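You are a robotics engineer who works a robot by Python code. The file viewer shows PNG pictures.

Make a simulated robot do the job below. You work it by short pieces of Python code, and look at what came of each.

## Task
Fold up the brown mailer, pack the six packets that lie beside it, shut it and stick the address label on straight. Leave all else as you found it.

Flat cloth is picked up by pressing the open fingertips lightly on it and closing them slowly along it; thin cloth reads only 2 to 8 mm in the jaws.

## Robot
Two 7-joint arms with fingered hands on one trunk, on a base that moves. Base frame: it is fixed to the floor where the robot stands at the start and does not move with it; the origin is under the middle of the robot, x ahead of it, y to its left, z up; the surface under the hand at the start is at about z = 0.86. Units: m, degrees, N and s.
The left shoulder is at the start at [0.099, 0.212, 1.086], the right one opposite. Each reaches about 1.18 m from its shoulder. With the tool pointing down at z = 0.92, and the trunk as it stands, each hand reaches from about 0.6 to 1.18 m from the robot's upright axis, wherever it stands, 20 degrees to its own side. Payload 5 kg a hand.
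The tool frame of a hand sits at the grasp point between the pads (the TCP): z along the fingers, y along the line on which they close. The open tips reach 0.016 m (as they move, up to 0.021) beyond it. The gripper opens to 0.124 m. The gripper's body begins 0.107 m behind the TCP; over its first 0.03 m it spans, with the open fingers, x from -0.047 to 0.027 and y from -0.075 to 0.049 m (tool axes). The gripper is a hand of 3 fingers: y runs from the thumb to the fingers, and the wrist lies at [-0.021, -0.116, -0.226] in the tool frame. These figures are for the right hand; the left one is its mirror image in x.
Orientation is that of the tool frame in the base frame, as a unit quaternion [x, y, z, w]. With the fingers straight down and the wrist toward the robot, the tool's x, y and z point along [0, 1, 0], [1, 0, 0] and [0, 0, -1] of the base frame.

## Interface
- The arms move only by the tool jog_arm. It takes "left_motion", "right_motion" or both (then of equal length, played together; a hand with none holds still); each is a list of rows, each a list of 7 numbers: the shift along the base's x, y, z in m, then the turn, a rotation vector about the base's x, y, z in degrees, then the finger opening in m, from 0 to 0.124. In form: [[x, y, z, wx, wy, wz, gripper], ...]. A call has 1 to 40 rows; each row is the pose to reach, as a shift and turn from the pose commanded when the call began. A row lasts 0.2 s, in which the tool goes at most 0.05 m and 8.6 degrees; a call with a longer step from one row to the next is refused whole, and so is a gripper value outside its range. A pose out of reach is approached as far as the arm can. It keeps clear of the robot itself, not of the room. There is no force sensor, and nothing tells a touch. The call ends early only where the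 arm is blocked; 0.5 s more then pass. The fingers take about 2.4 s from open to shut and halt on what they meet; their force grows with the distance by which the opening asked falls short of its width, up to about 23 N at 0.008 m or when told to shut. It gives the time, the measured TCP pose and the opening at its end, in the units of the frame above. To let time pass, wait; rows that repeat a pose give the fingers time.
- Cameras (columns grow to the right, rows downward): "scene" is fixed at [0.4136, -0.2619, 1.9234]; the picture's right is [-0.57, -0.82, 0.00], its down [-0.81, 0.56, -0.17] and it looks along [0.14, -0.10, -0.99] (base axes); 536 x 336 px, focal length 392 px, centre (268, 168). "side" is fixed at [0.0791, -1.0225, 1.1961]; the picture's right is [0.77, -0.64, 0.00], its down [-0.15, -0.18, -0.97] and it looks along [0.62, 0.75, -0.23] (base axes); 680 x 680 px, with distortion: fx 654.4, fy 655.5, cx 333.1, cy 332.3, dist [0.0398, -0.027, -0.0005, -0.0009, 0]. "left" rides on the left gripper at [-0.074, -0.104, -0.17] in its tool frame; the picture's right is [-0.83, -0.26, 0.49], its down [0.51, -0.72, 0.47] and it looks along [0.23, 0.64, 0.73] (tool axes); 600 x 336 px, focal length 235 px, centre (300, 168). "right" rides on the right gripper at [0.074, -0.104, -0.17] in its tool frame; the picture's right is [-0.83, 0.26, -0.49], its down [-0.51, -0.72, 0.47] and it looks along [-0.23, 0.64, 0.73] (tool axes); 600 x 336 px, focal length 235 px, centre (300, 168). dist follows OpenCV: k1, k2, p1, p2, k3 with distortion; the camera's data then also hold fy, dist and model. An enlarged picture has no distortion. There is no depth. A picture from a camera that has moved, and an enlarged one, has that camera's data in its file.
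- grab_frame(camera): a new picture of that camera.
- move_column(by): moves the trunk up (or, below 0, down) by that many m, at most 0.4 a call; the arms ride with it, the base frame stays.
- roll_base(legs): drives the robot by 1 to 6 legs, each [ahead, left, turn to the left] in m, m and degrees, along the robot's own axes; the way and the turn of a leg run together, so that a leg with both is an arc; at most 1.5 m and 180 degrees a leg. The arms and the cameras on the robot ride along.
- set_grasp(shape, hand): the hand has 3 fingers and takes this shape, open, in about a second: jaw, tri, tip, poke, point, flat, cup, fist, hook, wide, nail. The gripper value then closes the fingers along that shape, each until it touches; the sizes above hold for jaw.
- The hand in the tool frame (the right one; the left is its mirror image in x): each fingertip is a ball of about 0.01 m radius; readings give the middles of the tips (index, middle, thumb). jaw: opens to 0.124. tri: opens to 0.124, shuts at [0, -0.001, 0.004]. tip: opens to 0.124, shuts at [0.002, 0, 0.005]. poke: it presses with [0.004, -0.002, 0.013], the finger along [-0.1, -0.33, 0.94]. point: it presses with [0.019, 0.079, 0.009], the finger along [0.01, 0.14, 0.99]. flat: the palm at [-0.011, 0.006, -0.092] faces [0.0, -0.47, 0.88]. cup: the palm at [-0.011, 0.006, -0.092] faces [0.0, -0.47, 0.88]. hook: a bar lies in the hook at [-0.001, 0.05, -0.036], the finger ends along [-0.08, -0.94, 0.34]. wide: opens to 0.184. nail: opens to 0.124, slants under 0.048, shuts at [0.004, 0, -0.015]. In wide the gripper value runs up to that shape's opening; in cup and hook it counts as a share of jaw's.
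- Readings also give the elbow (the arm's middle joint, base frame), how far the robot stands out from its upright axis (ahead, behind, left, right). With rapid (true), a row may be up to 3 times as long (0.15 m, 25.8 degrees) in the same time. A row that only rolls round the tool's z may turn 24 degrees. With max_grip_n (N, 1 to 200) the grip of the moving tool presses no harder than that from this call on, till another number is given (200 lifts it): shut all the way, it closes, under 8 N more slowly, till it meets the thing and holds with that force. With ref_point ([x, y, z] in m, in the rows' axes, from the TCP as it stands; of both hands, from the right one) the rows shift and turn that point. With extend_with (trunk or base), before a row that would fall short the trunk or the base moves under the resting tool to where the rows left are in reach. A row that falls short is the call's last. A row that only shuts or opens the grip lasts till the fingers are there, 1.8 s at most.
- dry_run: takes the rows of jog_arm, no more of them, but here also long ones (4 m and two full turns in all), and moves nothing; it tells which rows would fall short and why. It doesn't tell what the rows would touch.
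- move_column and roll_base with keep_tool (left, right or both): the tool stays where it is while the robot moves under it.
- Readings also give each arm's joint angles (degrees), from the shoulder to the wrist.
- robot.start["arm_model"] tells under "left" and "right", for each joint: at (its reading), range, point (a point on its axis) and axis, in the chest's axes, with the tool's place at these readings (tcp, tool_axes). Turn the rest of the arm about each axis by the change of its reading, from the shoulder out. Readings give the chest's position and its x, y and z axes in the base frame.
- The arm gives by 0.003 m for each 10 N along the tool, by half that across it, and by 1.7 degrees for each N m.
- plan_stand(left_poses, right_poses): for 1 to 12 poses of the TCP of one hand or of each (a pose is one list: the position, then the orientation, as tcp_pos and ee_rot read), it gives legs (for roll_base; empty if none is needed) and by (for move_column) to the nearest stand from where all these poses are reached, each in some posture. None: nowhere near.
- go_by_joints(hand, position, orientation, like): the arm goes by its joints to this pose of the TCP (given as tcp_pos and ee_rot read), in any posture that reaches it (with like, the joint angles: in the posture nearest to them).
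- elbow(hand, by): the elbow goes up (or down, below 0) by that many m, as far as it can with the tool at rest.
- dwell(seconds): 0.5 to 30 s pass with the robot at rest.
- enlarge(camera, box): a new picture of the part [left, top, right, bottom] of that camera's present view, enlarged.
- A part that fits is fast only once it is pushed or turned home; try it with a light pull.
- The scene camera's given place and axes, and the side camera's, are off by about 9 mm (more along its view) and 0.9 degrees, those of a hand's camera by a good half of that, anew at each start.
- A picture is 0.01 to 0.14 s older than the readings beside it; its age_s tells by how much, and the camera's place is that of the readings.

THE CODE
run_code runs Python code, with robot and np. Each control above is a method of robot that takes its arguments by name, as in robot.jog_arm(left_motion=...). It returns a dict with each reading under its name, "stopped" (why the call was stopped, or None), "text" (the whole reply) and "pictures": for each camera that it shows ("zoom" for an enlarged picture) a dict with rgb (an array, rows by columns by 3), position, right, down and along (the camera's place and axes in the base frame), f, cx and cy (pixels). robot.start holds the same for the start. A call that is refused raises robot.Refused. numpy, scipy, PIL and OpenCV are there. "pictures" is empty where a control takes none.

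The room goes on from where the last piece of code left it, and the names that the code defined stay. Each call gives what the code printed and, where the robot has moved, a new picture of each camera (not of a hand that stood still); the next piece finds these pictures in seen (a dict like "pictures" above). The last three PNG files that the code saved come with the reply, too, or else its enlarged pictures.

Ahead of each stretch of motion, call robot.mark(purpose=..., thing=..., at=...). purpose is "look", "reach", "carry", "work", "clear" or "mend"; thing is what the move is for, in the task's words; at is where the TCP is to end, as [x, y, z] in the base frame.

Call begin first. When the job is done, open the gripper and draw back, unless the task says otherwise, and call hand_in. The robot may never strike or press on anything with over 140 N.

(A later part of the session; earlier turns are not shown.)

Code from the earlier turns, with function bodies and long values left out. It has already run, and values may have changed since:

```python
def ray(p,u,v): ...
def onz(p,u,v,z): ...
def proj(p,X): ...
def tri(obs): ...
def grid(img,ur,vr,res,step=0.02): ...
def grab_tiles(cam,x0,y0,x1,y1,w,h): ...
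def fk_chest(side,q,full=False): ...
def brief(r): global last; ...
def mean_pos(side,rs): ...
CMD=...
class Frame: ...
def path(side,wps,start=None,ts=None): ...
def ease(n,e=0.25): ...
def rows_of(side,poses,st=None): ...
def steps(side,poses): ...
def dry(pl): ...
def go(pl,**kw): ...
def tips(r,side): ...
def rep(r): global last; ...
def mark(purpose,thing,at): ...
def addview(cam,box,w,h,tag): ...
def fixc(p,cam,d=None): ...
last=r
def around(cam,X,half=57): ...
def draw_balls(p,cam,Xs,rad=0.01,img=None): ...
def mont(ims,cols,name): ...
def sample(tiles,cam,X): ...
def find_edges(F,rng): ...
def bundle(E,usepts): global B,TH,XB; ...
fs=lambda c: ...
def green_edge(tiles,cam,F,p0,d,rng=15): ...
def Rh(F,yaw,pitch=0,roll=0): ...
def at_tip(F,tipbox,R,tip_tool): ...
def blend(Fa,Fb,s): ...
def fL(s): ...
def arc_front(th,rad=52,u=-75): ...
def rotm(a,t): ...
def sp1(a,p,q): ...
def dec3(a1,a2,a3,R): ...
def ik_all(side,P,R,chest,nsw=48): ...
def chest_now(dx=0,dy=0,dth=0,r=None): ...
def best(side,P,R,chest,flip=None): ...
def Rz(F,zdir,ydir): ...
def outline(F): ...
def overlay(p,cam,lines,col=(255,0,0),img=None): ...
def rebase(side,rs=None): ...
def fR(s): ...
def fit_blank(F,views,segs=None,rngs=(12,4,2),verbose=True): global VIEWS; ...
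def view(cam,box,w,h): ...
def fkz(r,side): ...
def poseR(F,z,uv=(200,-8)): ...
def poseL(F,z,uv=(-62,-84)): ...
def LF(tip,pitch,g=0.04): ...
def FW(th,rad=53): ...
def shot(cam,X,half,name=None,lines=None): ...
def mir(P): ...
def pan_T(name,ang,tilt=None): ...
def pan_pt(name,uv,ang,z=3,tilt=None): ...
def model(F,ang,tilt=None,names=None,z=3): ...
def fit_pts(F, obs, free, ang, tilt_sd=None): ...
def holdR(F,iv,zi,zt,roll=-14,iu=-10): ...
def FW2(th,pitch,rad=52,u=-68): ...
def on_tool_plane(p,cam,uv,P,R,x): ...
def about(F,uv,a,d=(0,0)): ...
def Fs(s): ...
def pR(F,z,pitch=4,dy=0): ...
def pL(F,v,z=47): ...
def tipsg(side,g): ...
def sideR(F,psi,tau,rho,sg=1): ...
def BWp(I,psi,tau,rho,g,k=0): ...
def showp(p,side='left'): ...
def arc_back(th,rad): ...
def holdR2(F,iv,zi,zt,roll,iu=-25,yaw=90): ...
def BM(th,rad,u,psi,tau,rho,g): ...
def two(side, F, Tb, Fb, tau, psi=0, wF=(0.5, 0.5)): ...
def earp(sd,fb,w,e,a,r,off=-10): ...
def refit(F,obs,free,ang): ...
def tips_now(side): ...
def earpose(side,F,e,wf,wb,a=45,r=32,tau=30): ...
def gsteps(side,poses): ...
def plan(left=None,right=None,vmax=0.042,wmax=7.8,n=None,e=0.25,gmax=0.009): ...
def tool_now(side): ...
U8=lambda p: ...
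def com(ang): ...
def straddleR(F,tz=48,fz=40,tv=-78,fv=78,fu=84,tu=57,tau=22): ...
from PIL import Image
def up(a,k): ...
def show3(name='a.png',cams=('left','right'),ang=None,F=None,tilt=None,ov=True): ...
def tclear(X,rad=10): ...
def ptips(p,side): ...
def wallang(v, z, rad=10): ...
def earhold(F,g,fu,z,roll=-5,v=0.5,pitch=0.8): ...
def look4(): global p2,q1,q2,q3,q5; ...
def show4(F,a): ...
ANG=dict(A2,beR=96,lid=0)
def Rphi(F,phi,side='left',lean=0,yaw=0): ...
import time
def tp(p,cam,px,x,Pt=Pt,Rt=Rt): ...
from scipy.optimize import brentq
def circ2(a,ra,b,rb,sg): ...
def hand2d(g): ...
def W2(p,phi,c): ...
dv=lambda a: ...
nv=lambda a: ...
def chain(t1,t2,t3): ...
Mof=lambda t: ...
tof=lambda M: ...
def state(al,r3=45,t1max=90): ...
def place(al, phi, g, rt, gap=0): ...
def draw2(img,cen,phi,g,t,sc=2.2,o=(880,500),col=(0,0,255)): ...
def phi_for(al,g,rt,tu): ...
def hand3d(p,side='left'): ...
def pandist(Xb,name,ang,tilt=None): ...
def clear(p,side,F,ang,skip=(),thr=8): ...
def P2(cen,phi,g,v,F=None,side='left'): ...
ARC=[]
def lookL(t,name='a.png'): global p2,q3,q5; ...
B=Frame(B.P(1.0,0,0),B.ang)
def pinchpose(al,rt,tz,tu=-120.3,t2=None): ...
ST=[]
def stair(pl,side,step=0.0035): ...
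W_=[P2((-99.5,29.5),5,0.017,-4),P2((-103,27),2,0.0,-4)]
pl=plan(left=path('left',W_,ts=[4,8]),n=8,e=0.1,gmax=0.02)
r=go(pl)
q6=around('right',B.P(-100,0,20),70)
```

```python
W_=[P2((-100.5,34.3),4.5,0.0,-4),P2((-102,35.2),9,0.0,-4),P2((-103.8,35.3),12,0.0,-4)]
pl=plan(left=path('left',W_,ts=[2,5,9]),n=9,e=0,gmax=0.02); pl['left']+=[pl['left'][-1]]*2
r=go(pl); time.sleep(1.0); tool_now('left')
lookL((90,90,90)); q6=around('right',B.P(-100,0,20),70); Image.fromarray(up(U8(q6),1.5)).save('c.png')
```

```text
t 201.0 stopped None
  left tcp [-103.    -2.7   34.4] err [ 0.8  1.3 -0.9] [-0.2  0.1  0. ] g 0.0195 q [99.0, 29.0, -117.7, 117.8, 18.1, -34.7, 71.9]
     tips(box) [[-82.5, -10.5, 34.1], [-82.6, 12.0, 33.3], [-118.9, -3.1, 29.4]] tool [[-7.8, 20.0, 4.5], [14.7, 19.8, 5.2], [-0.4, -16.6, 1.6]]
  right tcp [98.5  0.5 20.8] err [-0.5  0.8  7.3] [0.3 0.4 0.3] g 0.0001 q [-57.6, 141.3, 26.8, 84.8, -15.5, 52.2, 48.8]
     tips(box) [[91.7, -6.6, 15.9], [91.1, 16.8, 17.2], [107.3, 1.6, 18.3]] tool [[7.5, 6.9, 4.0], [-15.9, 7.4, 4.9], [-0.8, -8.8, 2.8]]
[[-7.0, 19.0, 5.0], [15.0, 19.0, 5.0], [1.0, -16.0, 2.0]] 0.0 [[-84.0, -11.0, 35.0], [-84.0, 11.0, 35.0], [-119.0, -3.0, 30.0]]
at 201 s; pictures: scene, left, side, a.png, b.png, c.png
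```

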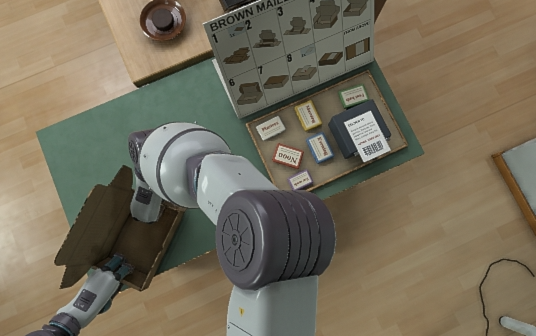

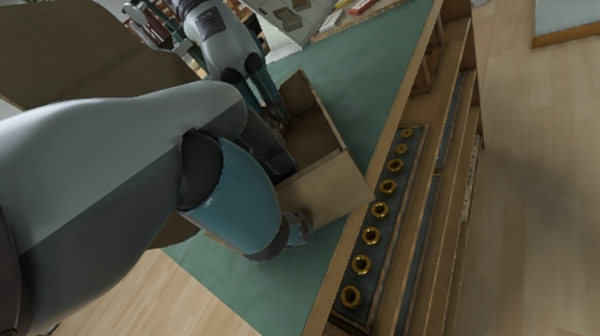

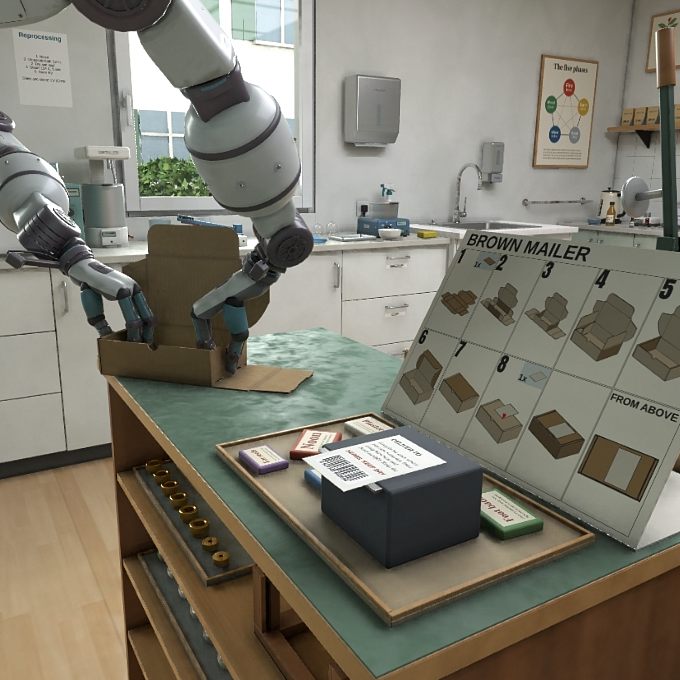

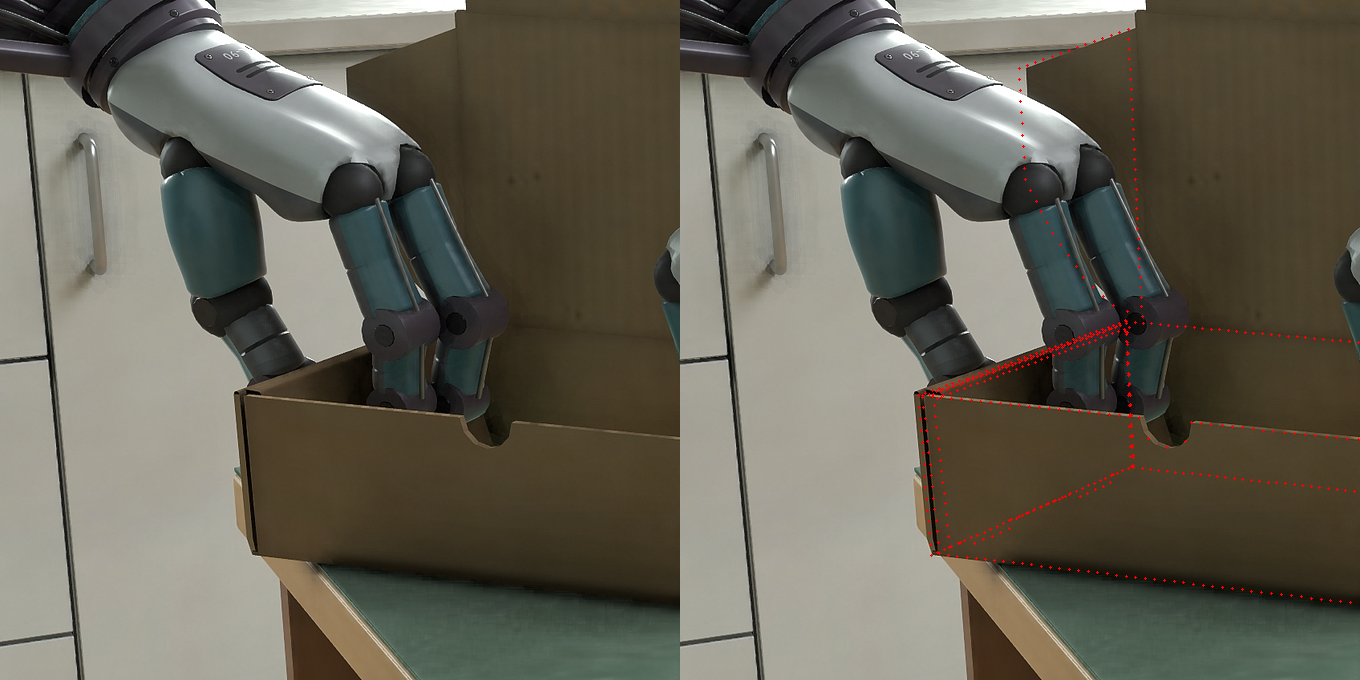

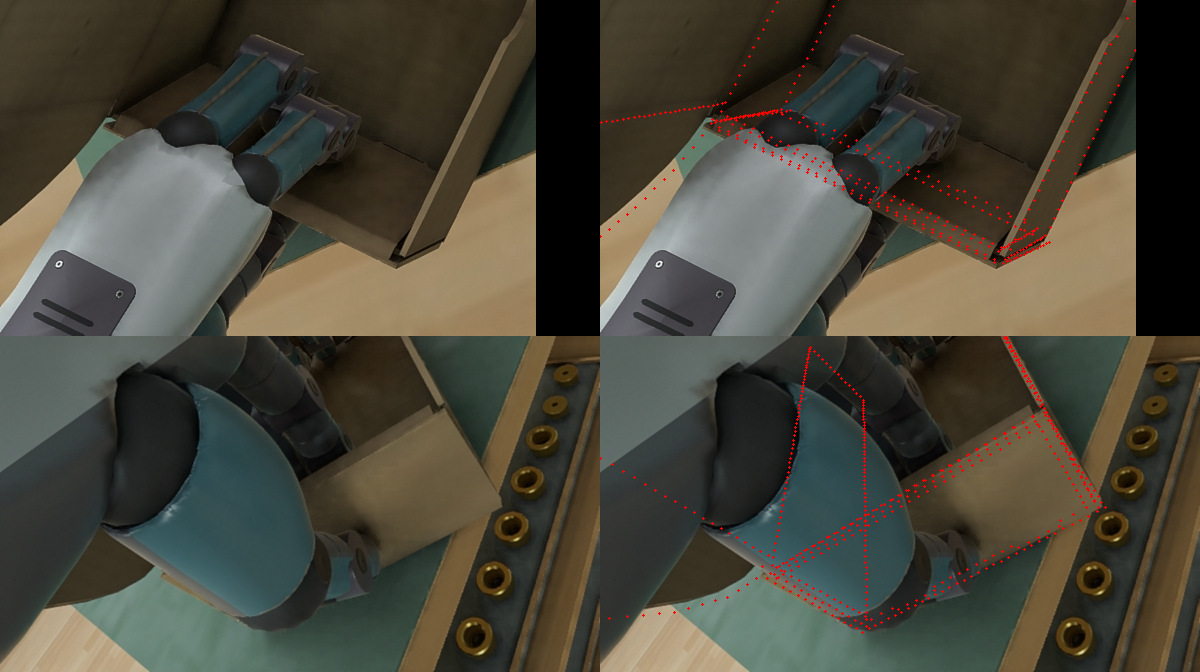

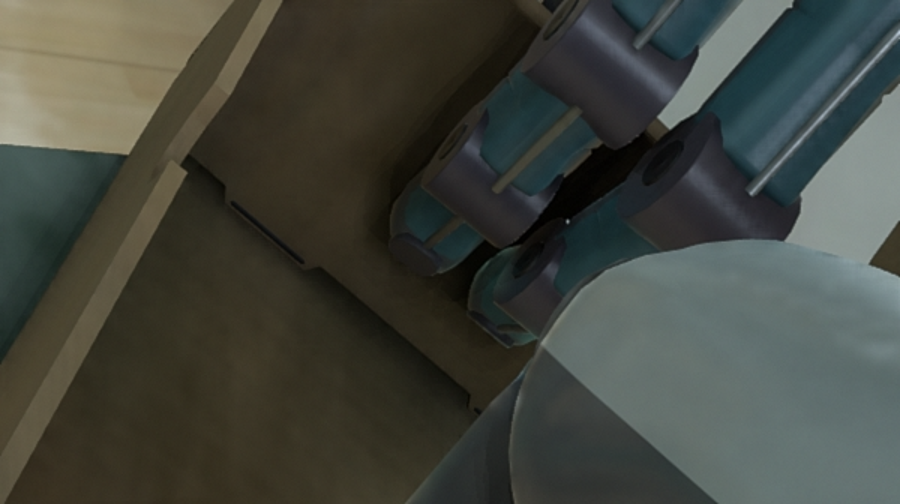

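```python
z1=around('side',B.P(-105,-66,60),57); z2=around('scene',B.P(-95,-45,35),45); z3=around('right',B.P(-82,-38,5),50); z4=around('left',B.P(-105,-64,60),50)
def crop(p,cam,X,h,k):
    u,v=proj(fixc(p,cam),X)[0]; a=U8(p); x0=int(max(0,u-h)); y0=int(max(0,v-h)); print(cam,x0,y0,k); return up(a[y0:y0+2*h,x0:x0+2*h],k)
mont([crop(z1,'side',B.P(-105,-66,60),60,5),crop(z2,'scene',B.P(-95,-50,35),100,3),crop(z3,'right',B.P(-82,-38,5),150,2),crop(z4,'left',B.P(-105,-64,60),150,2)],2,'a.png')
```

```text
side 280 280 5
scene 182 76 3
right 150 22 2
left 153 23 2
at 201 s; pictures: a.png
```

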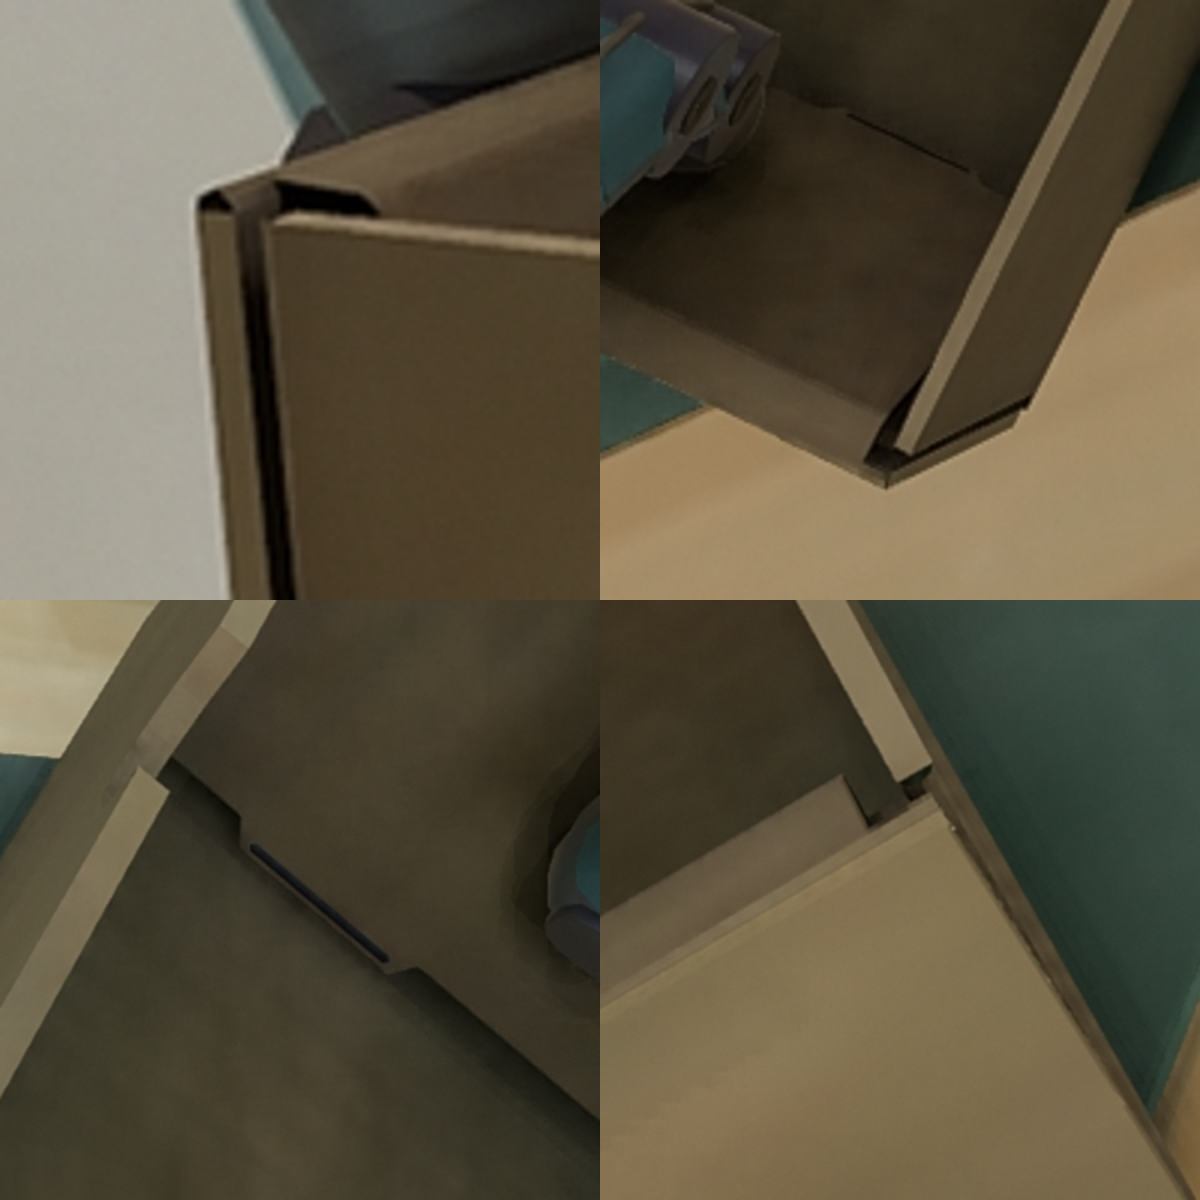

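```python
obs=[('scene',z2,'inL',(-244,-24),0,(262.7,111.7)),('scene',z2,'inL',(-244,-46),0,(307,133.3)),('right',z3,'inL',(-244,-46),0,(271.5,147)),('right',z3,'inL',(-244,-24),0,(346,209)),
('scene',z2,'outL',(-172.8,-68.3),0,(182+287/3,76+489/3)),('scene',z2,'outL',(-109.3,-68.3),0,(182+418/3,76+425/3)),('scene',z2,'front',(-106,-130.7),0,(182+312/3,76+453/3)),
('side',z1,'outL',(-172.8,-68.3),0,(280+200/5,280+210/5)),('side',z1,'front',(-106,-130.7),0,(280+270/5,280+226/5)),('side',z1,'topL',(-179.2,-64),0,(280+350/5,280+192/5)),
('left',z4,'outL',(-172.8,-68.3),0,(153+343/2,23+212/2)),('left',z4,'front',(-106,-130.7),3,(153+297/2,23+183/2))]
B2,A2=refit(B,obs,['front','outL','topL','inL'],dict(ANG,outL=89,topL=90,inL=70))
print(pan_pt('inL',[(-244,-35)],A2,0).round(1),pan_pt('inL',[(-244,-35)],A2,3).round(1),pan_pt('inL',[(-179.2,0)],A2,1.5).round(1))
def tri2(a,b):
    A=np.zeros((3,3)); c=np.zeros(3)
    for cam,p,px in (a,b):
        o,d=ray(fixc(p,cam),*px); d=d/np.linalg.norm(d); M=np.eye(3)-np.outer(d,d); A+=M; c+=M@o
    return np.linalg.solve(A,c)
print(B2.inv(tri2(('scene',z2,(262.7,111.7)),('right',z3,(346,209)))).round(1),B2.inv(tri2(('scene',z2,(307,133.3)),('right',z3,(271.5,147)))).round(1))
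print(B2.inv(tips(last,'left')).round(1))
```

```text
{'front': 88.9, 'outL': 89.9, 'topL': 77.6, 'inL': 85.4} tilt [ 1.4  0.2  0.  -0.   0.  -0.3] res [ 0.9  0.9  0.9  0.8  0.7  1.2  0.5  1.5  1.3 -0.5  2.5 -0.6  1.3  0.4  0.3  0.3 -0.5 -0.   0.4 -1.8 -0.   3.3 -0.2  2.9]
at T [174.2 102.3   0. ] 41.2
[[-82.6 -35.    4.9]] [[-85.5 -35.    4. ]] [[-103.2    0.    66.4]]
[-81.9 -24.4   6.5] [-82.  -46.3   6.2]
[[ -83.8  -11.1   34.1]
 [ -84.    11.4   33.3]
 [-120.3   -3.9   29.4]]
at 201 s; pictures: none, as the robot has not moved
```

```python
B=B2; ANG.update(front=88.5)
def pin2(th,f):
    th=np.array(th,float); f=np.array(f,float); D=np.linalg.norm(f-th)
    g=brentq(lambda g:np.linalg.norm(hand2d(g)['F'][3][0]-hand2d(g)['T'][3][0])-D,0,0.12) if D>21.2 else 0.0; h=hand2d(g); a=h['F'][3][0]-h['T'][3][0]
    ph=np.degrees(np.arctan2(*(f-th)[::-1])-np.arctan2(-a[1],a[0])); cen=th-W2(h['T'][3][0],ph,(0,0)); return cen,ph,g
W_=[pin2((-121.5,29.5),(-75,31)),pin2((-121.5,30),(-71,21.5))]
print(W_); W1=[P2(c,ph,g,-4) for c,ph,g in W_]
pl=plan(left=path('left',W1,ts=[2,6]),n=6,e=0,gmax=0.03); pl['left']=[(p,R,W1[1][2]) for p,R,g in pl['left']]
print([clear(p,'left',B,dict(ANG,outL=90,topL=78,inL=78),thr=4) for p in pl['left']])
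W_=[pin2((-119.5,30),(-79,21.5)),pin2((-119,30),(-85,23)),pin2((-119,30),(-91,25))]; print(W_); W2_=[P2(c,ph,0.0,-4) for c,ph,g in W_]
dry({'left':pl['left']+W2_})
r=go(pl)
pl=plan(left=path('left',W2_,ts=[2,5,9]),n=9,e=0,gmax=0.05); pl['left']=[(p,R,0.0) for p,R,g in pl['left']]+[W2_[-1]]*2
r=go(pl); time.sleep(1.0); tool_now('left')
lookL((90,90,90)); q6=around('right',B.P(-100,0,20),70); Image.fromarray(up(U8(q6),1.5)).save('c.png')
```

```text
[(array([-97.8947,  34.3145]), np.float64(4.563113539740637), 0.025659548713308552), (array([-95.0971,  29.6337]), np.float64(-6.995200746632565), 0.030369914225142434)]
[['nail-inL 0'], ['th-outL 4', 'nail-inL 1'], ['th-outL 3', 'nail-inL 1'], ['th-outL 2', 'nail-inL -0'], ['th-outL 1', 'nail-inL -1'], ['th-outL 1', 'nail-inL -1']]
[(array([-97.951 ,  29.6668]), np.float64(-8.98617270737285), 0.020489446647131957), (array([-100.7405,   30.5228]), np.float64(-8.628811758979358), 0.013780809470716457), (array([-103.8827,   31.6875]), np.float64(-7.104374684544393), 0.00747072499607516)]
9 rows: every row is in reach
left fingertips at the last pose, as now bent (base frame): [[0.534, 0.078, 0.882], [0.554, 0.09, 0.882], [0.522, 0.112, 0.89]]
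t 202.8 stopped None
  left tcp [-95.2  -3.7  30.5] err [-0.1  0.3  0.9] [-0.1  0.1  0.6] g 0.0332 q [114.0, 13.8, -128.6, 110.3, 52.1, -32.7, 62.2]
     tips(box) [[-70.5, -10.7, 23.2], [-69.9, 12.7, 23.6], [-118.4, -3.7, 30.0]] tool [[-7.2, 25.3, 4.2], [16.2, 26.1, 3.7], [0.3, -23.0, 3.4]]
  right tcp [97.2  0.8 20.7] err [-0.5  0.7  7.2] [0.2 0.3 0.3] g 0.0001 q [-57.7, 141.3, 26.8, 84.7, -15.5, 52.2, 48.8]
     tips(box) [[90.5, -6.4, 15.8], [89.8, 17.0, 17.0], [106.1, 1.9, 18.3]] tool [[7.5, 6.9, 4.0], [-15.9, 7.4, 4.9], [-0.8, -8.8, 2.8]]
t 205.2 stopped None
  left tcp [-104.3   -3.9   30.1] err [-0.4  0.1 -1.6] [-0.1 -0.   0.1] g 0.0137 q [112.3, 16.5, -126.0, 111.6, 52.6, -35.3, 58.9]
     tips(box) [[-90.2, -12.1, 23.9], [-89.2, 11.1, 23.8], [-113.5, -3.4, 29.6]] tool [[-8.2, 14.8, 4.4], [15.0, 15.8, 4.4], [0.5, -9.0, 1.6]]
  right tcp [97.3 -0.2 20.3] err [-0.4 -0.3  6.8] [0.2 0.3 0.3] g 0.0001 q [-57.1, 141.2, 26.6, 85.0, -15.7, 52.1, 48.9]
     tips(box) [[92.3, -7.8, 15.4], [88.9, 15.7, 18.1], [106.2, 0.9, 17.9]] tool [[8.0, 5.2, 4.0], [-15.7, 8.3, 3.4], [-0.8, -8.8, 2.8]]
[[-7.0, 15.0, 4.0], [16.0, 15.0, 4.0], [0.0, -9.0, 1.0]] 0.0 [[-90.0, -11.0, 26.0], [-89.0, 12.0, 26.0], [-113.0, -4.0, 32.0]]
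at 205 s; pictures: scene, left, side, a.png, b.png, c.png
```

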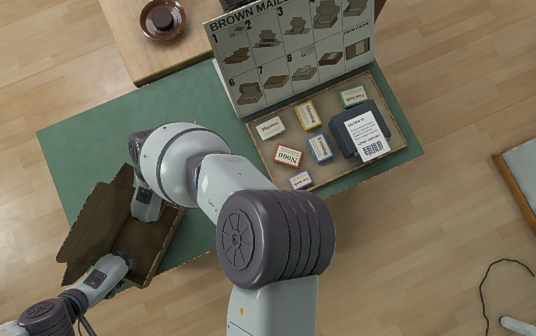

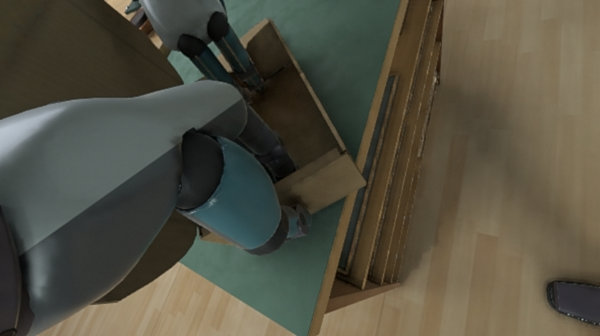

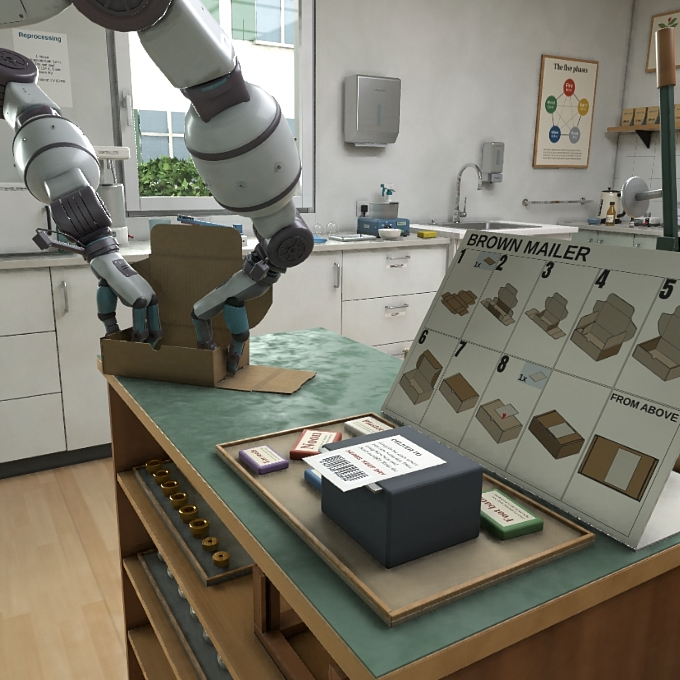

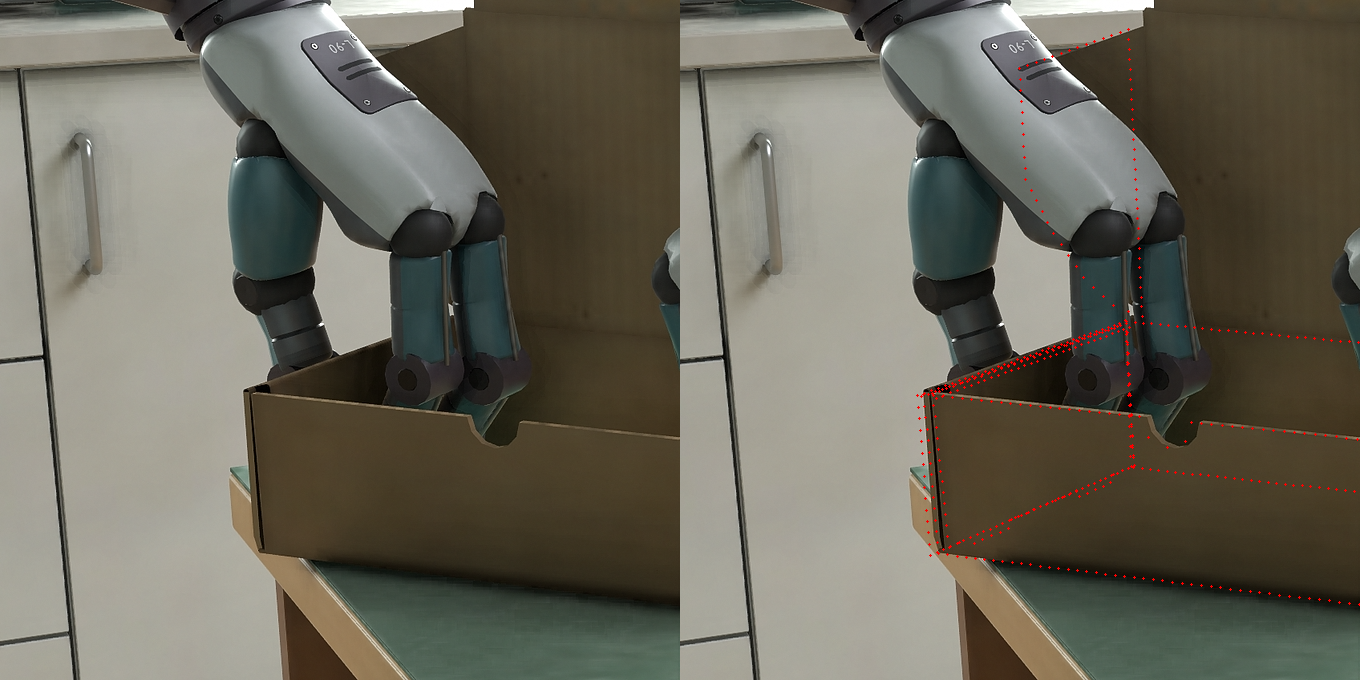

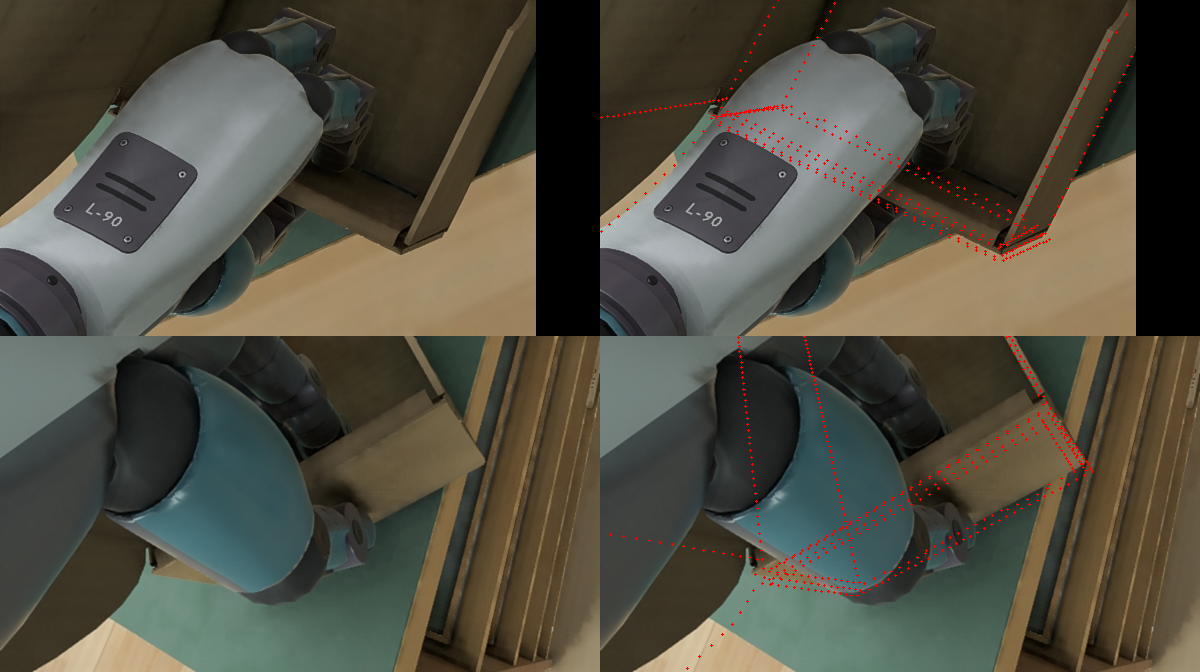

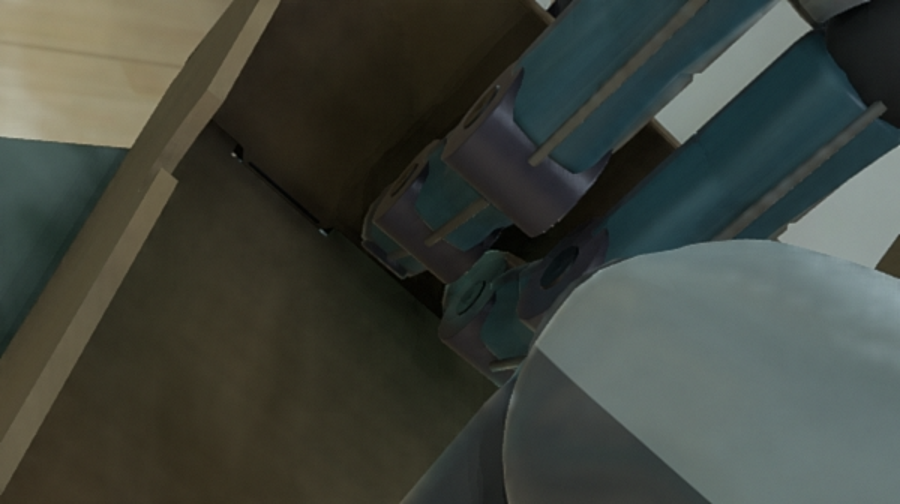

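```python
print(last['text']); print([k for k in last.keys()])
def inspectL():
    global z1,z2,z3,z4
    z1=around('side',B.P(-102,-66,60),57); z2=around('scene',B.P(-95,-45,35),45); z3=around('right',B.P(-98,-38,5),50); z4=around('left',B.P(-102,-64,60),50)
    mont([crop(z1,'side',B.P(-102,-66,60),60,5),crop(z2,'scene',B.P(-95,-50,35),100,3),crop(z3,'right',B.P(-98,-38,5),150,2),crop(z4,'left',B.P(-102,-64,60),150,2)],2,'a.png')
inspectL()
```

```text
clock: 205.2
left_tcp_pos: [0.5307, 0.0985, 0.8884]
left_ee_rot: [0.96, 0.272, -0.018, -0.059]
left_gripper_width: 0.0137
left_shape: wide
left_fingertips: [[-0.0082, 0.0148, 0.0044], [0.015, 0.0158, 0.0044], [0.0005, -0.009, 0.0016]]
left_joint angles: [112.3, 16.5, -126.0, 111.6, 52.6, -35.3, 58.9]
left_elbow: [0.497, 0.5478, 1.3748]
right_tcp_pos: [0.6393, -0.0714, 0.8786]
right_ee_rot: [-0.275, 0.96, -0.002, 0.048]
right_gripper_width: 0.0001
right_shape: wide
right_fingertips: [[0.008, 0.0052, 0.004], [-0.0157, 0.0083, 0.0034], [-0.0008, -0.0088, 0.0028]]
right_joint angles: [-57.1, 141.2, 26.6, 85.0, -15.7, 52.1, 48.9]
right_elbow: [0.4114, -0.2695, 1.4245]
left joints allow a turn about the tool's z of: [20.0, -130.0]
trunk travel left (down, up): [-0.525, 0.038]
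robot x, y, heading: [-0.0009, 0.227, 0.0]
stands out: [0.761, 0.26, 0.404, 0.59]
chest position: [0.0146, 0.2301, 1.3467]
chest axes: [[0.9646, 0.0, -0.2636], [-0.0001, 1.0, -0.0005], [0.2636, 0.0005, 0.9646]]
['stopped', 'text', 'clock', 'left_tcp_pos', 'left_ee_rot', 'left_gripper_width', 'left_shape', 'left_fingertips', 'left_joint angles', 'left_elbow', 'right_tcp_pos', 'right_ee_rot', 'right_gripper_width', 'right_shape', 'right_fingertips', 'right_joint angles', 'right_elbow', "left joints allow a turn about the tool's z of", 'trunk travel left (down, up)', 'robot x, y, heading', 'stands out', 'chest position', 'chest axes', 'pictures']
side 281 280 5
scene 182 79 3
right 155 18 2
left 151 22 2
at 205 s; pictures: a.png
```

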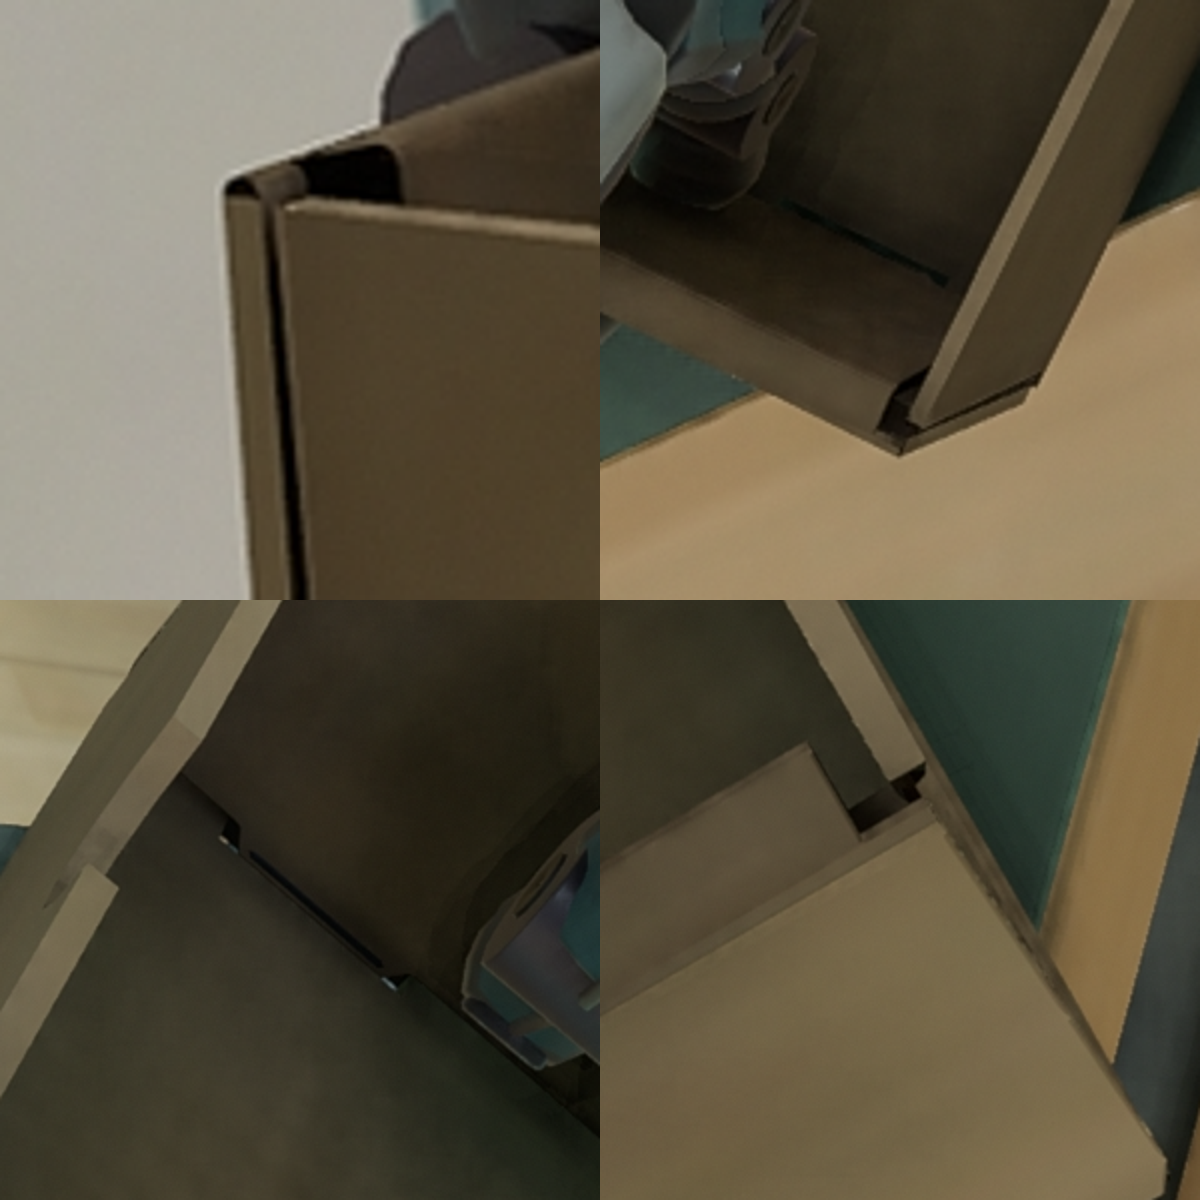

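```python
W_=[P2((-103.3,28.5),-11,0.0,-4),P2((-102.8,23.5),-15,0.0,-4)]
pl=plan(left=path('left',W_,ts=[3,6]),n=6,e=0,gmax=0.05); pl['left']+=[pl['left'][-1]]
dry(pl); r=go(pl); print(r['text'][:120]); time.sleep(0.5); inspectL()
```

```text
7 rows: every row is in reach
left fingertips at the last pose, as now bent (base frame): [[0.532, 0.082, 0.874], [0.552, 0.094, 0.874], [0.527, 0.105, 0.883]]
t 206.9 stopped None
  left tcp [-100.9   -4.1   28.4] err [ 1.9 -0.1  4.9] [-0.2 -0.6  0.4] g 0.0142 q [113.3, 12.7, -125.7, 107.2, 67.3, -38.2, 48.9]
     tips(box) [[-88.6, -12.2, 21.5], [-87.3, 11.3, 22.0], [-110.6, -4.3, 28.7]] tool [[-8.2, 13.6, 3.7], [15.3, 14.9, 2.7], [-0.2, -9.4, 2.1]]
  right tcp [94.3  0.5 21.7] err [-3.4  0.4  8.2] [0.  0.4 0.4] g 0.0001 q [-57.0, 141.4, 26.6, 85.3, -15.6, 52.1, 49.2]
     tips(box) [[86.9, -7.7, 16.1], [87.3, 16.9, 19.2], [91.0, -0.0, 22.3]] tool [[8.5, 7.6, 4.7], [-16.2, 6.9, 3.7], [0.4, 3.3, -0.7]]
clock: 206.9
left_tcp_pos: [0.5323, 0.0955, 0.8867]
left_ee_rot: [0.954, 0.273, -0.036, -0.12]
left_gripper_width: 0.014
side 281 280 5
scene 182 79 3
right 151 18 2
left 156 19 2
at 207 s; pictures: scene, right, left, side, a.png
```

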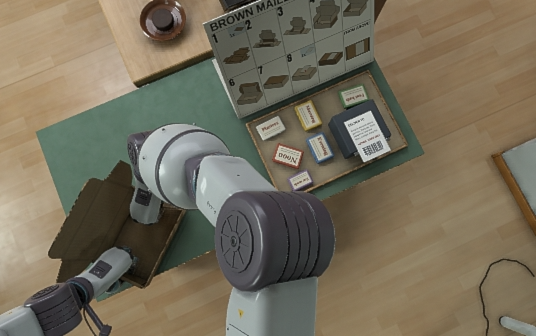

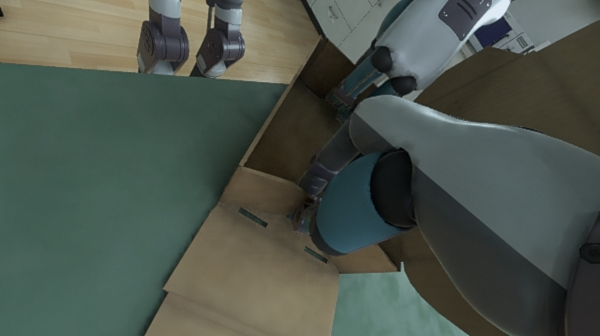

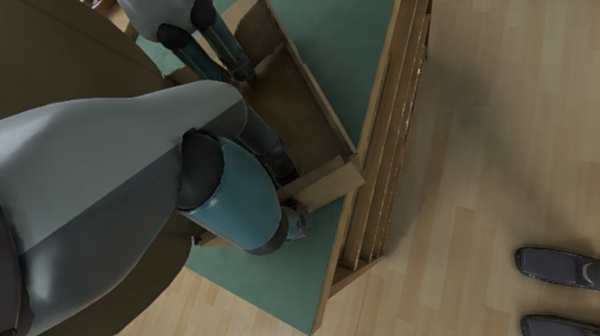

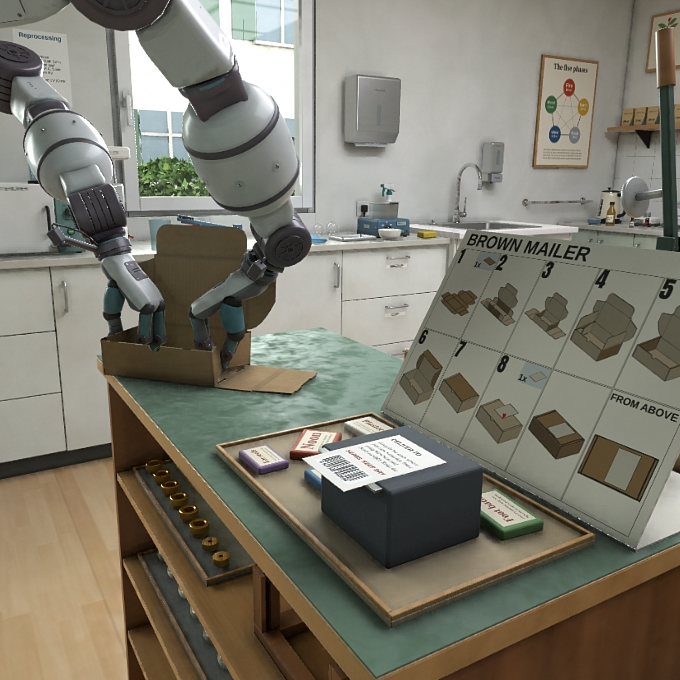

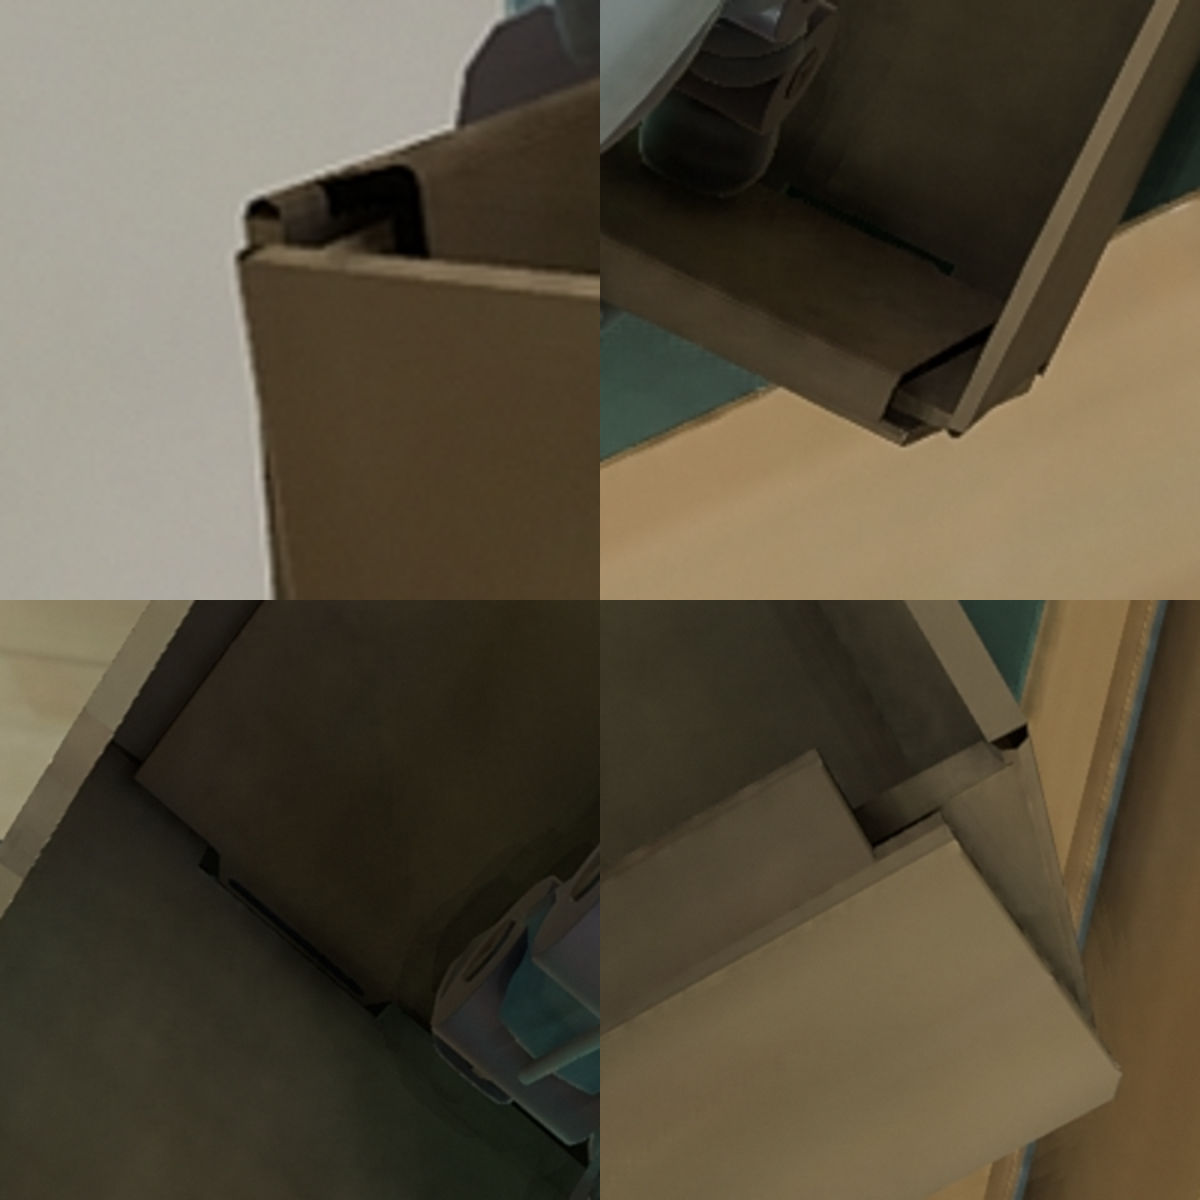

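```python
q1=around('side',B.P(100,0,30),57); p2=around('side',B.P(0,0,50),110); q2=around('right',B.P(104,0,25),130); q3=around('scene',B.P(-60,0,40),70); q5=around('left',B.P(0,0,30),200)
mont([U8(q1),overlay(p2,'side',model(B,dict(ANG,outL=90,topL=90,inL=90)))],2,'a.png')
mont([up(U8(q2),1.5),up(U8(q3),1.5),up(U8(q5),1.5)],1,'b.png')
```

```text
at 207 s; pictures: a.png, b.png
```

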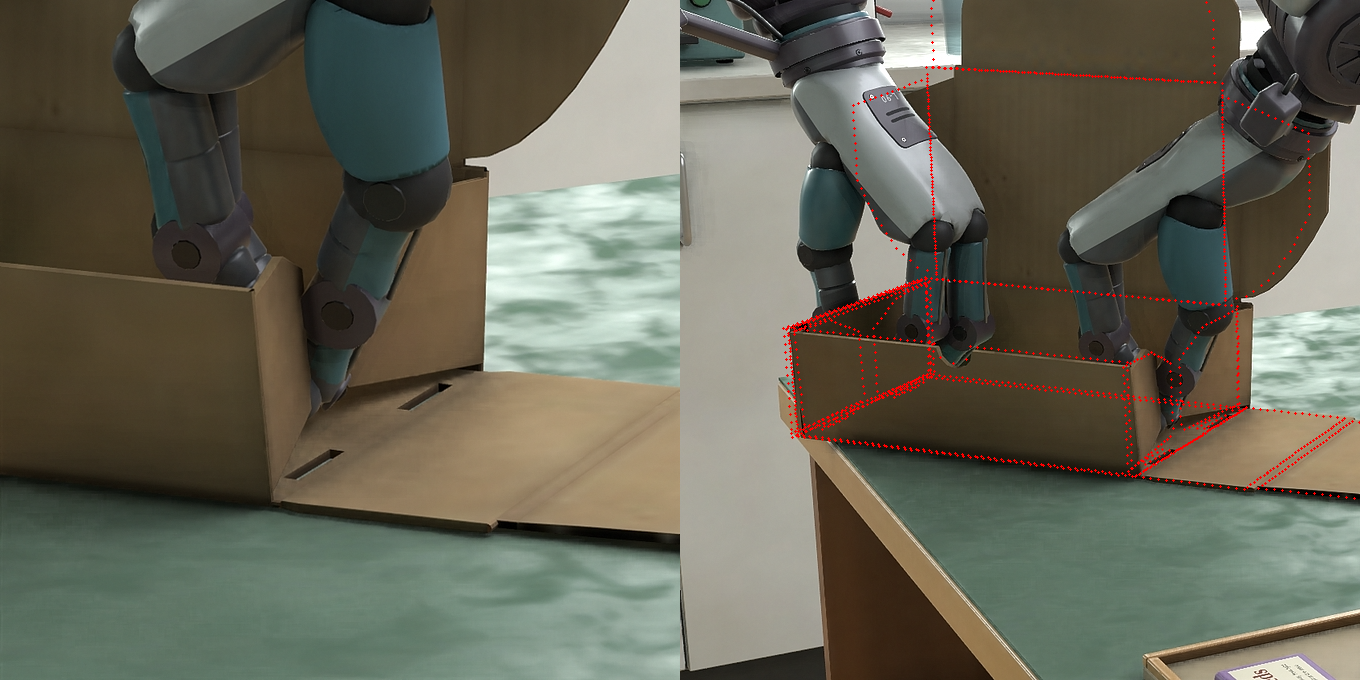

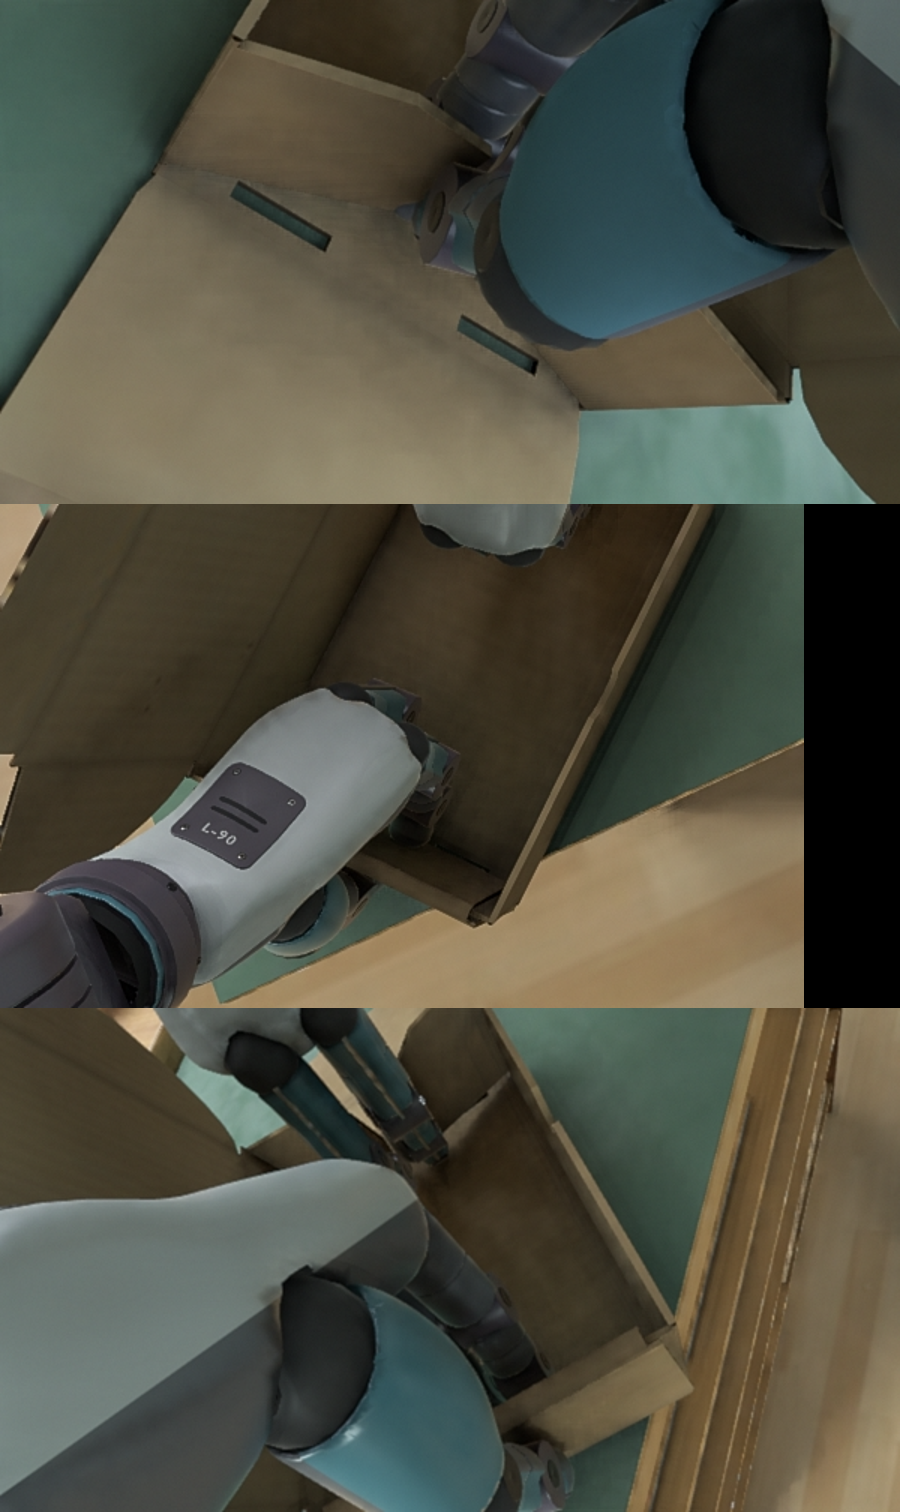

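```python
k=1.5
obs=[('right',q2,'base',(102.75,-35.25),3,(281/k,216/k)),('right',q2,'base',(102.75,35.25),3,(498/k,345/k)),('right',q2,'front',(106,-130.7),0,(234/k,38/k)),('right',q2,'back',(106,130.7),0,(790/k,403/k)),
('side',q1,'front',(106,-130.7),0,(252,292)),('side',q1,'outR',(172.8,-68.3),3,(491,524)),('side',q1,'back',(106,130.7),0,(488,168)),('side',q1,'feR',(168.7,-112.3),0,(302,270)),('right',q2,'feR',(168.7,-112.3),0,(490/k,167/k)),
('scene',z2,'outL',(-172.8,-68.3),0,(182+305/3,79+445/3)),('scene',z2,'outL',(-109.3,-68.3),0,(182+432/3,79+388/3)),('scene',z2,'front',(-106,-130.7),0,(182+360/3,79+435/3)),
('side',z1,'outL',(-172.8,-68.3),0,(281+247/5,280+218/5)),('side',z1,'front',(-106,-130.7),0,(281+240/5,280+262/5)),('side',z1,'topL',(-179.2,-64),0,(281+400/5,280+167/5)),
('side',p2,'tuck',(-93.3,261.5),3,(962-680,64)),('side',q1,'beR',(165,70.5),0,(345,388))]
B2,A2=refit(B,obs,['front','back','lid','outL','topL','feR','beR'],dict(ANG,front=80,back=78,outL=90,topL=70,inL=110,feR=105,beR=110))
print(B2.inv(tips(last,'left')).round(1),B2.inv(tips(last,'right')).round(1))
ch=chest_now()
for tau in (20,30,40):
    for psi in (0,):
        p=two('right',B2,(100,-84,42),(98,80,34),tau); print(tau,best('right',p[0],p[1],ch,True),'|',best('right',p[0],p[1],ch,False))
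```

```text
{'front': 84.4, 'back': 84.5, 'lid': -0.9, 'outL': 90.4, 'topL': 78.2, 'feR': 107.5, 'beR': 109.8} tilt [ 6.2  0.6  0.   0.  -0.  -0.6] res [ 1.   0.2  0.7  0.9  0.8 -1.1  0.9  0.8 -0.7  0.3 -0.8  1.8  0.8  1.2  1.1  1.2  1.  -1.2  0.1  0.3  1.4  0.1  0.3  0.3  0.1 -0.   0.1 -0.4  0.1 -0.1  0.
  1.3 -0.3  1.2]
at T [178.5 106.9   0. ] 40.6
[[ -94.7  -13.8   21.5]
 [ -93.6    9.7   22. ]
 [-116.7   -6.2   28.7]] [[80.8 -7.4 16.1]
 [80.9 17.1 19.2]
 [84.7  0.3 22.3]]
20 none | 37 [83, 56, -107, 67, 0, 65, 135] el [0.3, -0.36, 1.22]
30  0 [-65, 147, 4, 73, -126, -71, -80] el [0.43, -0.24, 1.37] | 42 [43, 49, -31, 73, 122, -73, -18] el [0.21, -0.33, 1.07]
40  6 [-60, 140, 11, 80, -138, -55, -81] el [0.4, -0.28, 1.4] | 47 [44, 52, -33, 80, 115, -68, -17] el [0.21, -0.35, 1.08]
at 207 s; pictures: none, as the robot has not moved
```

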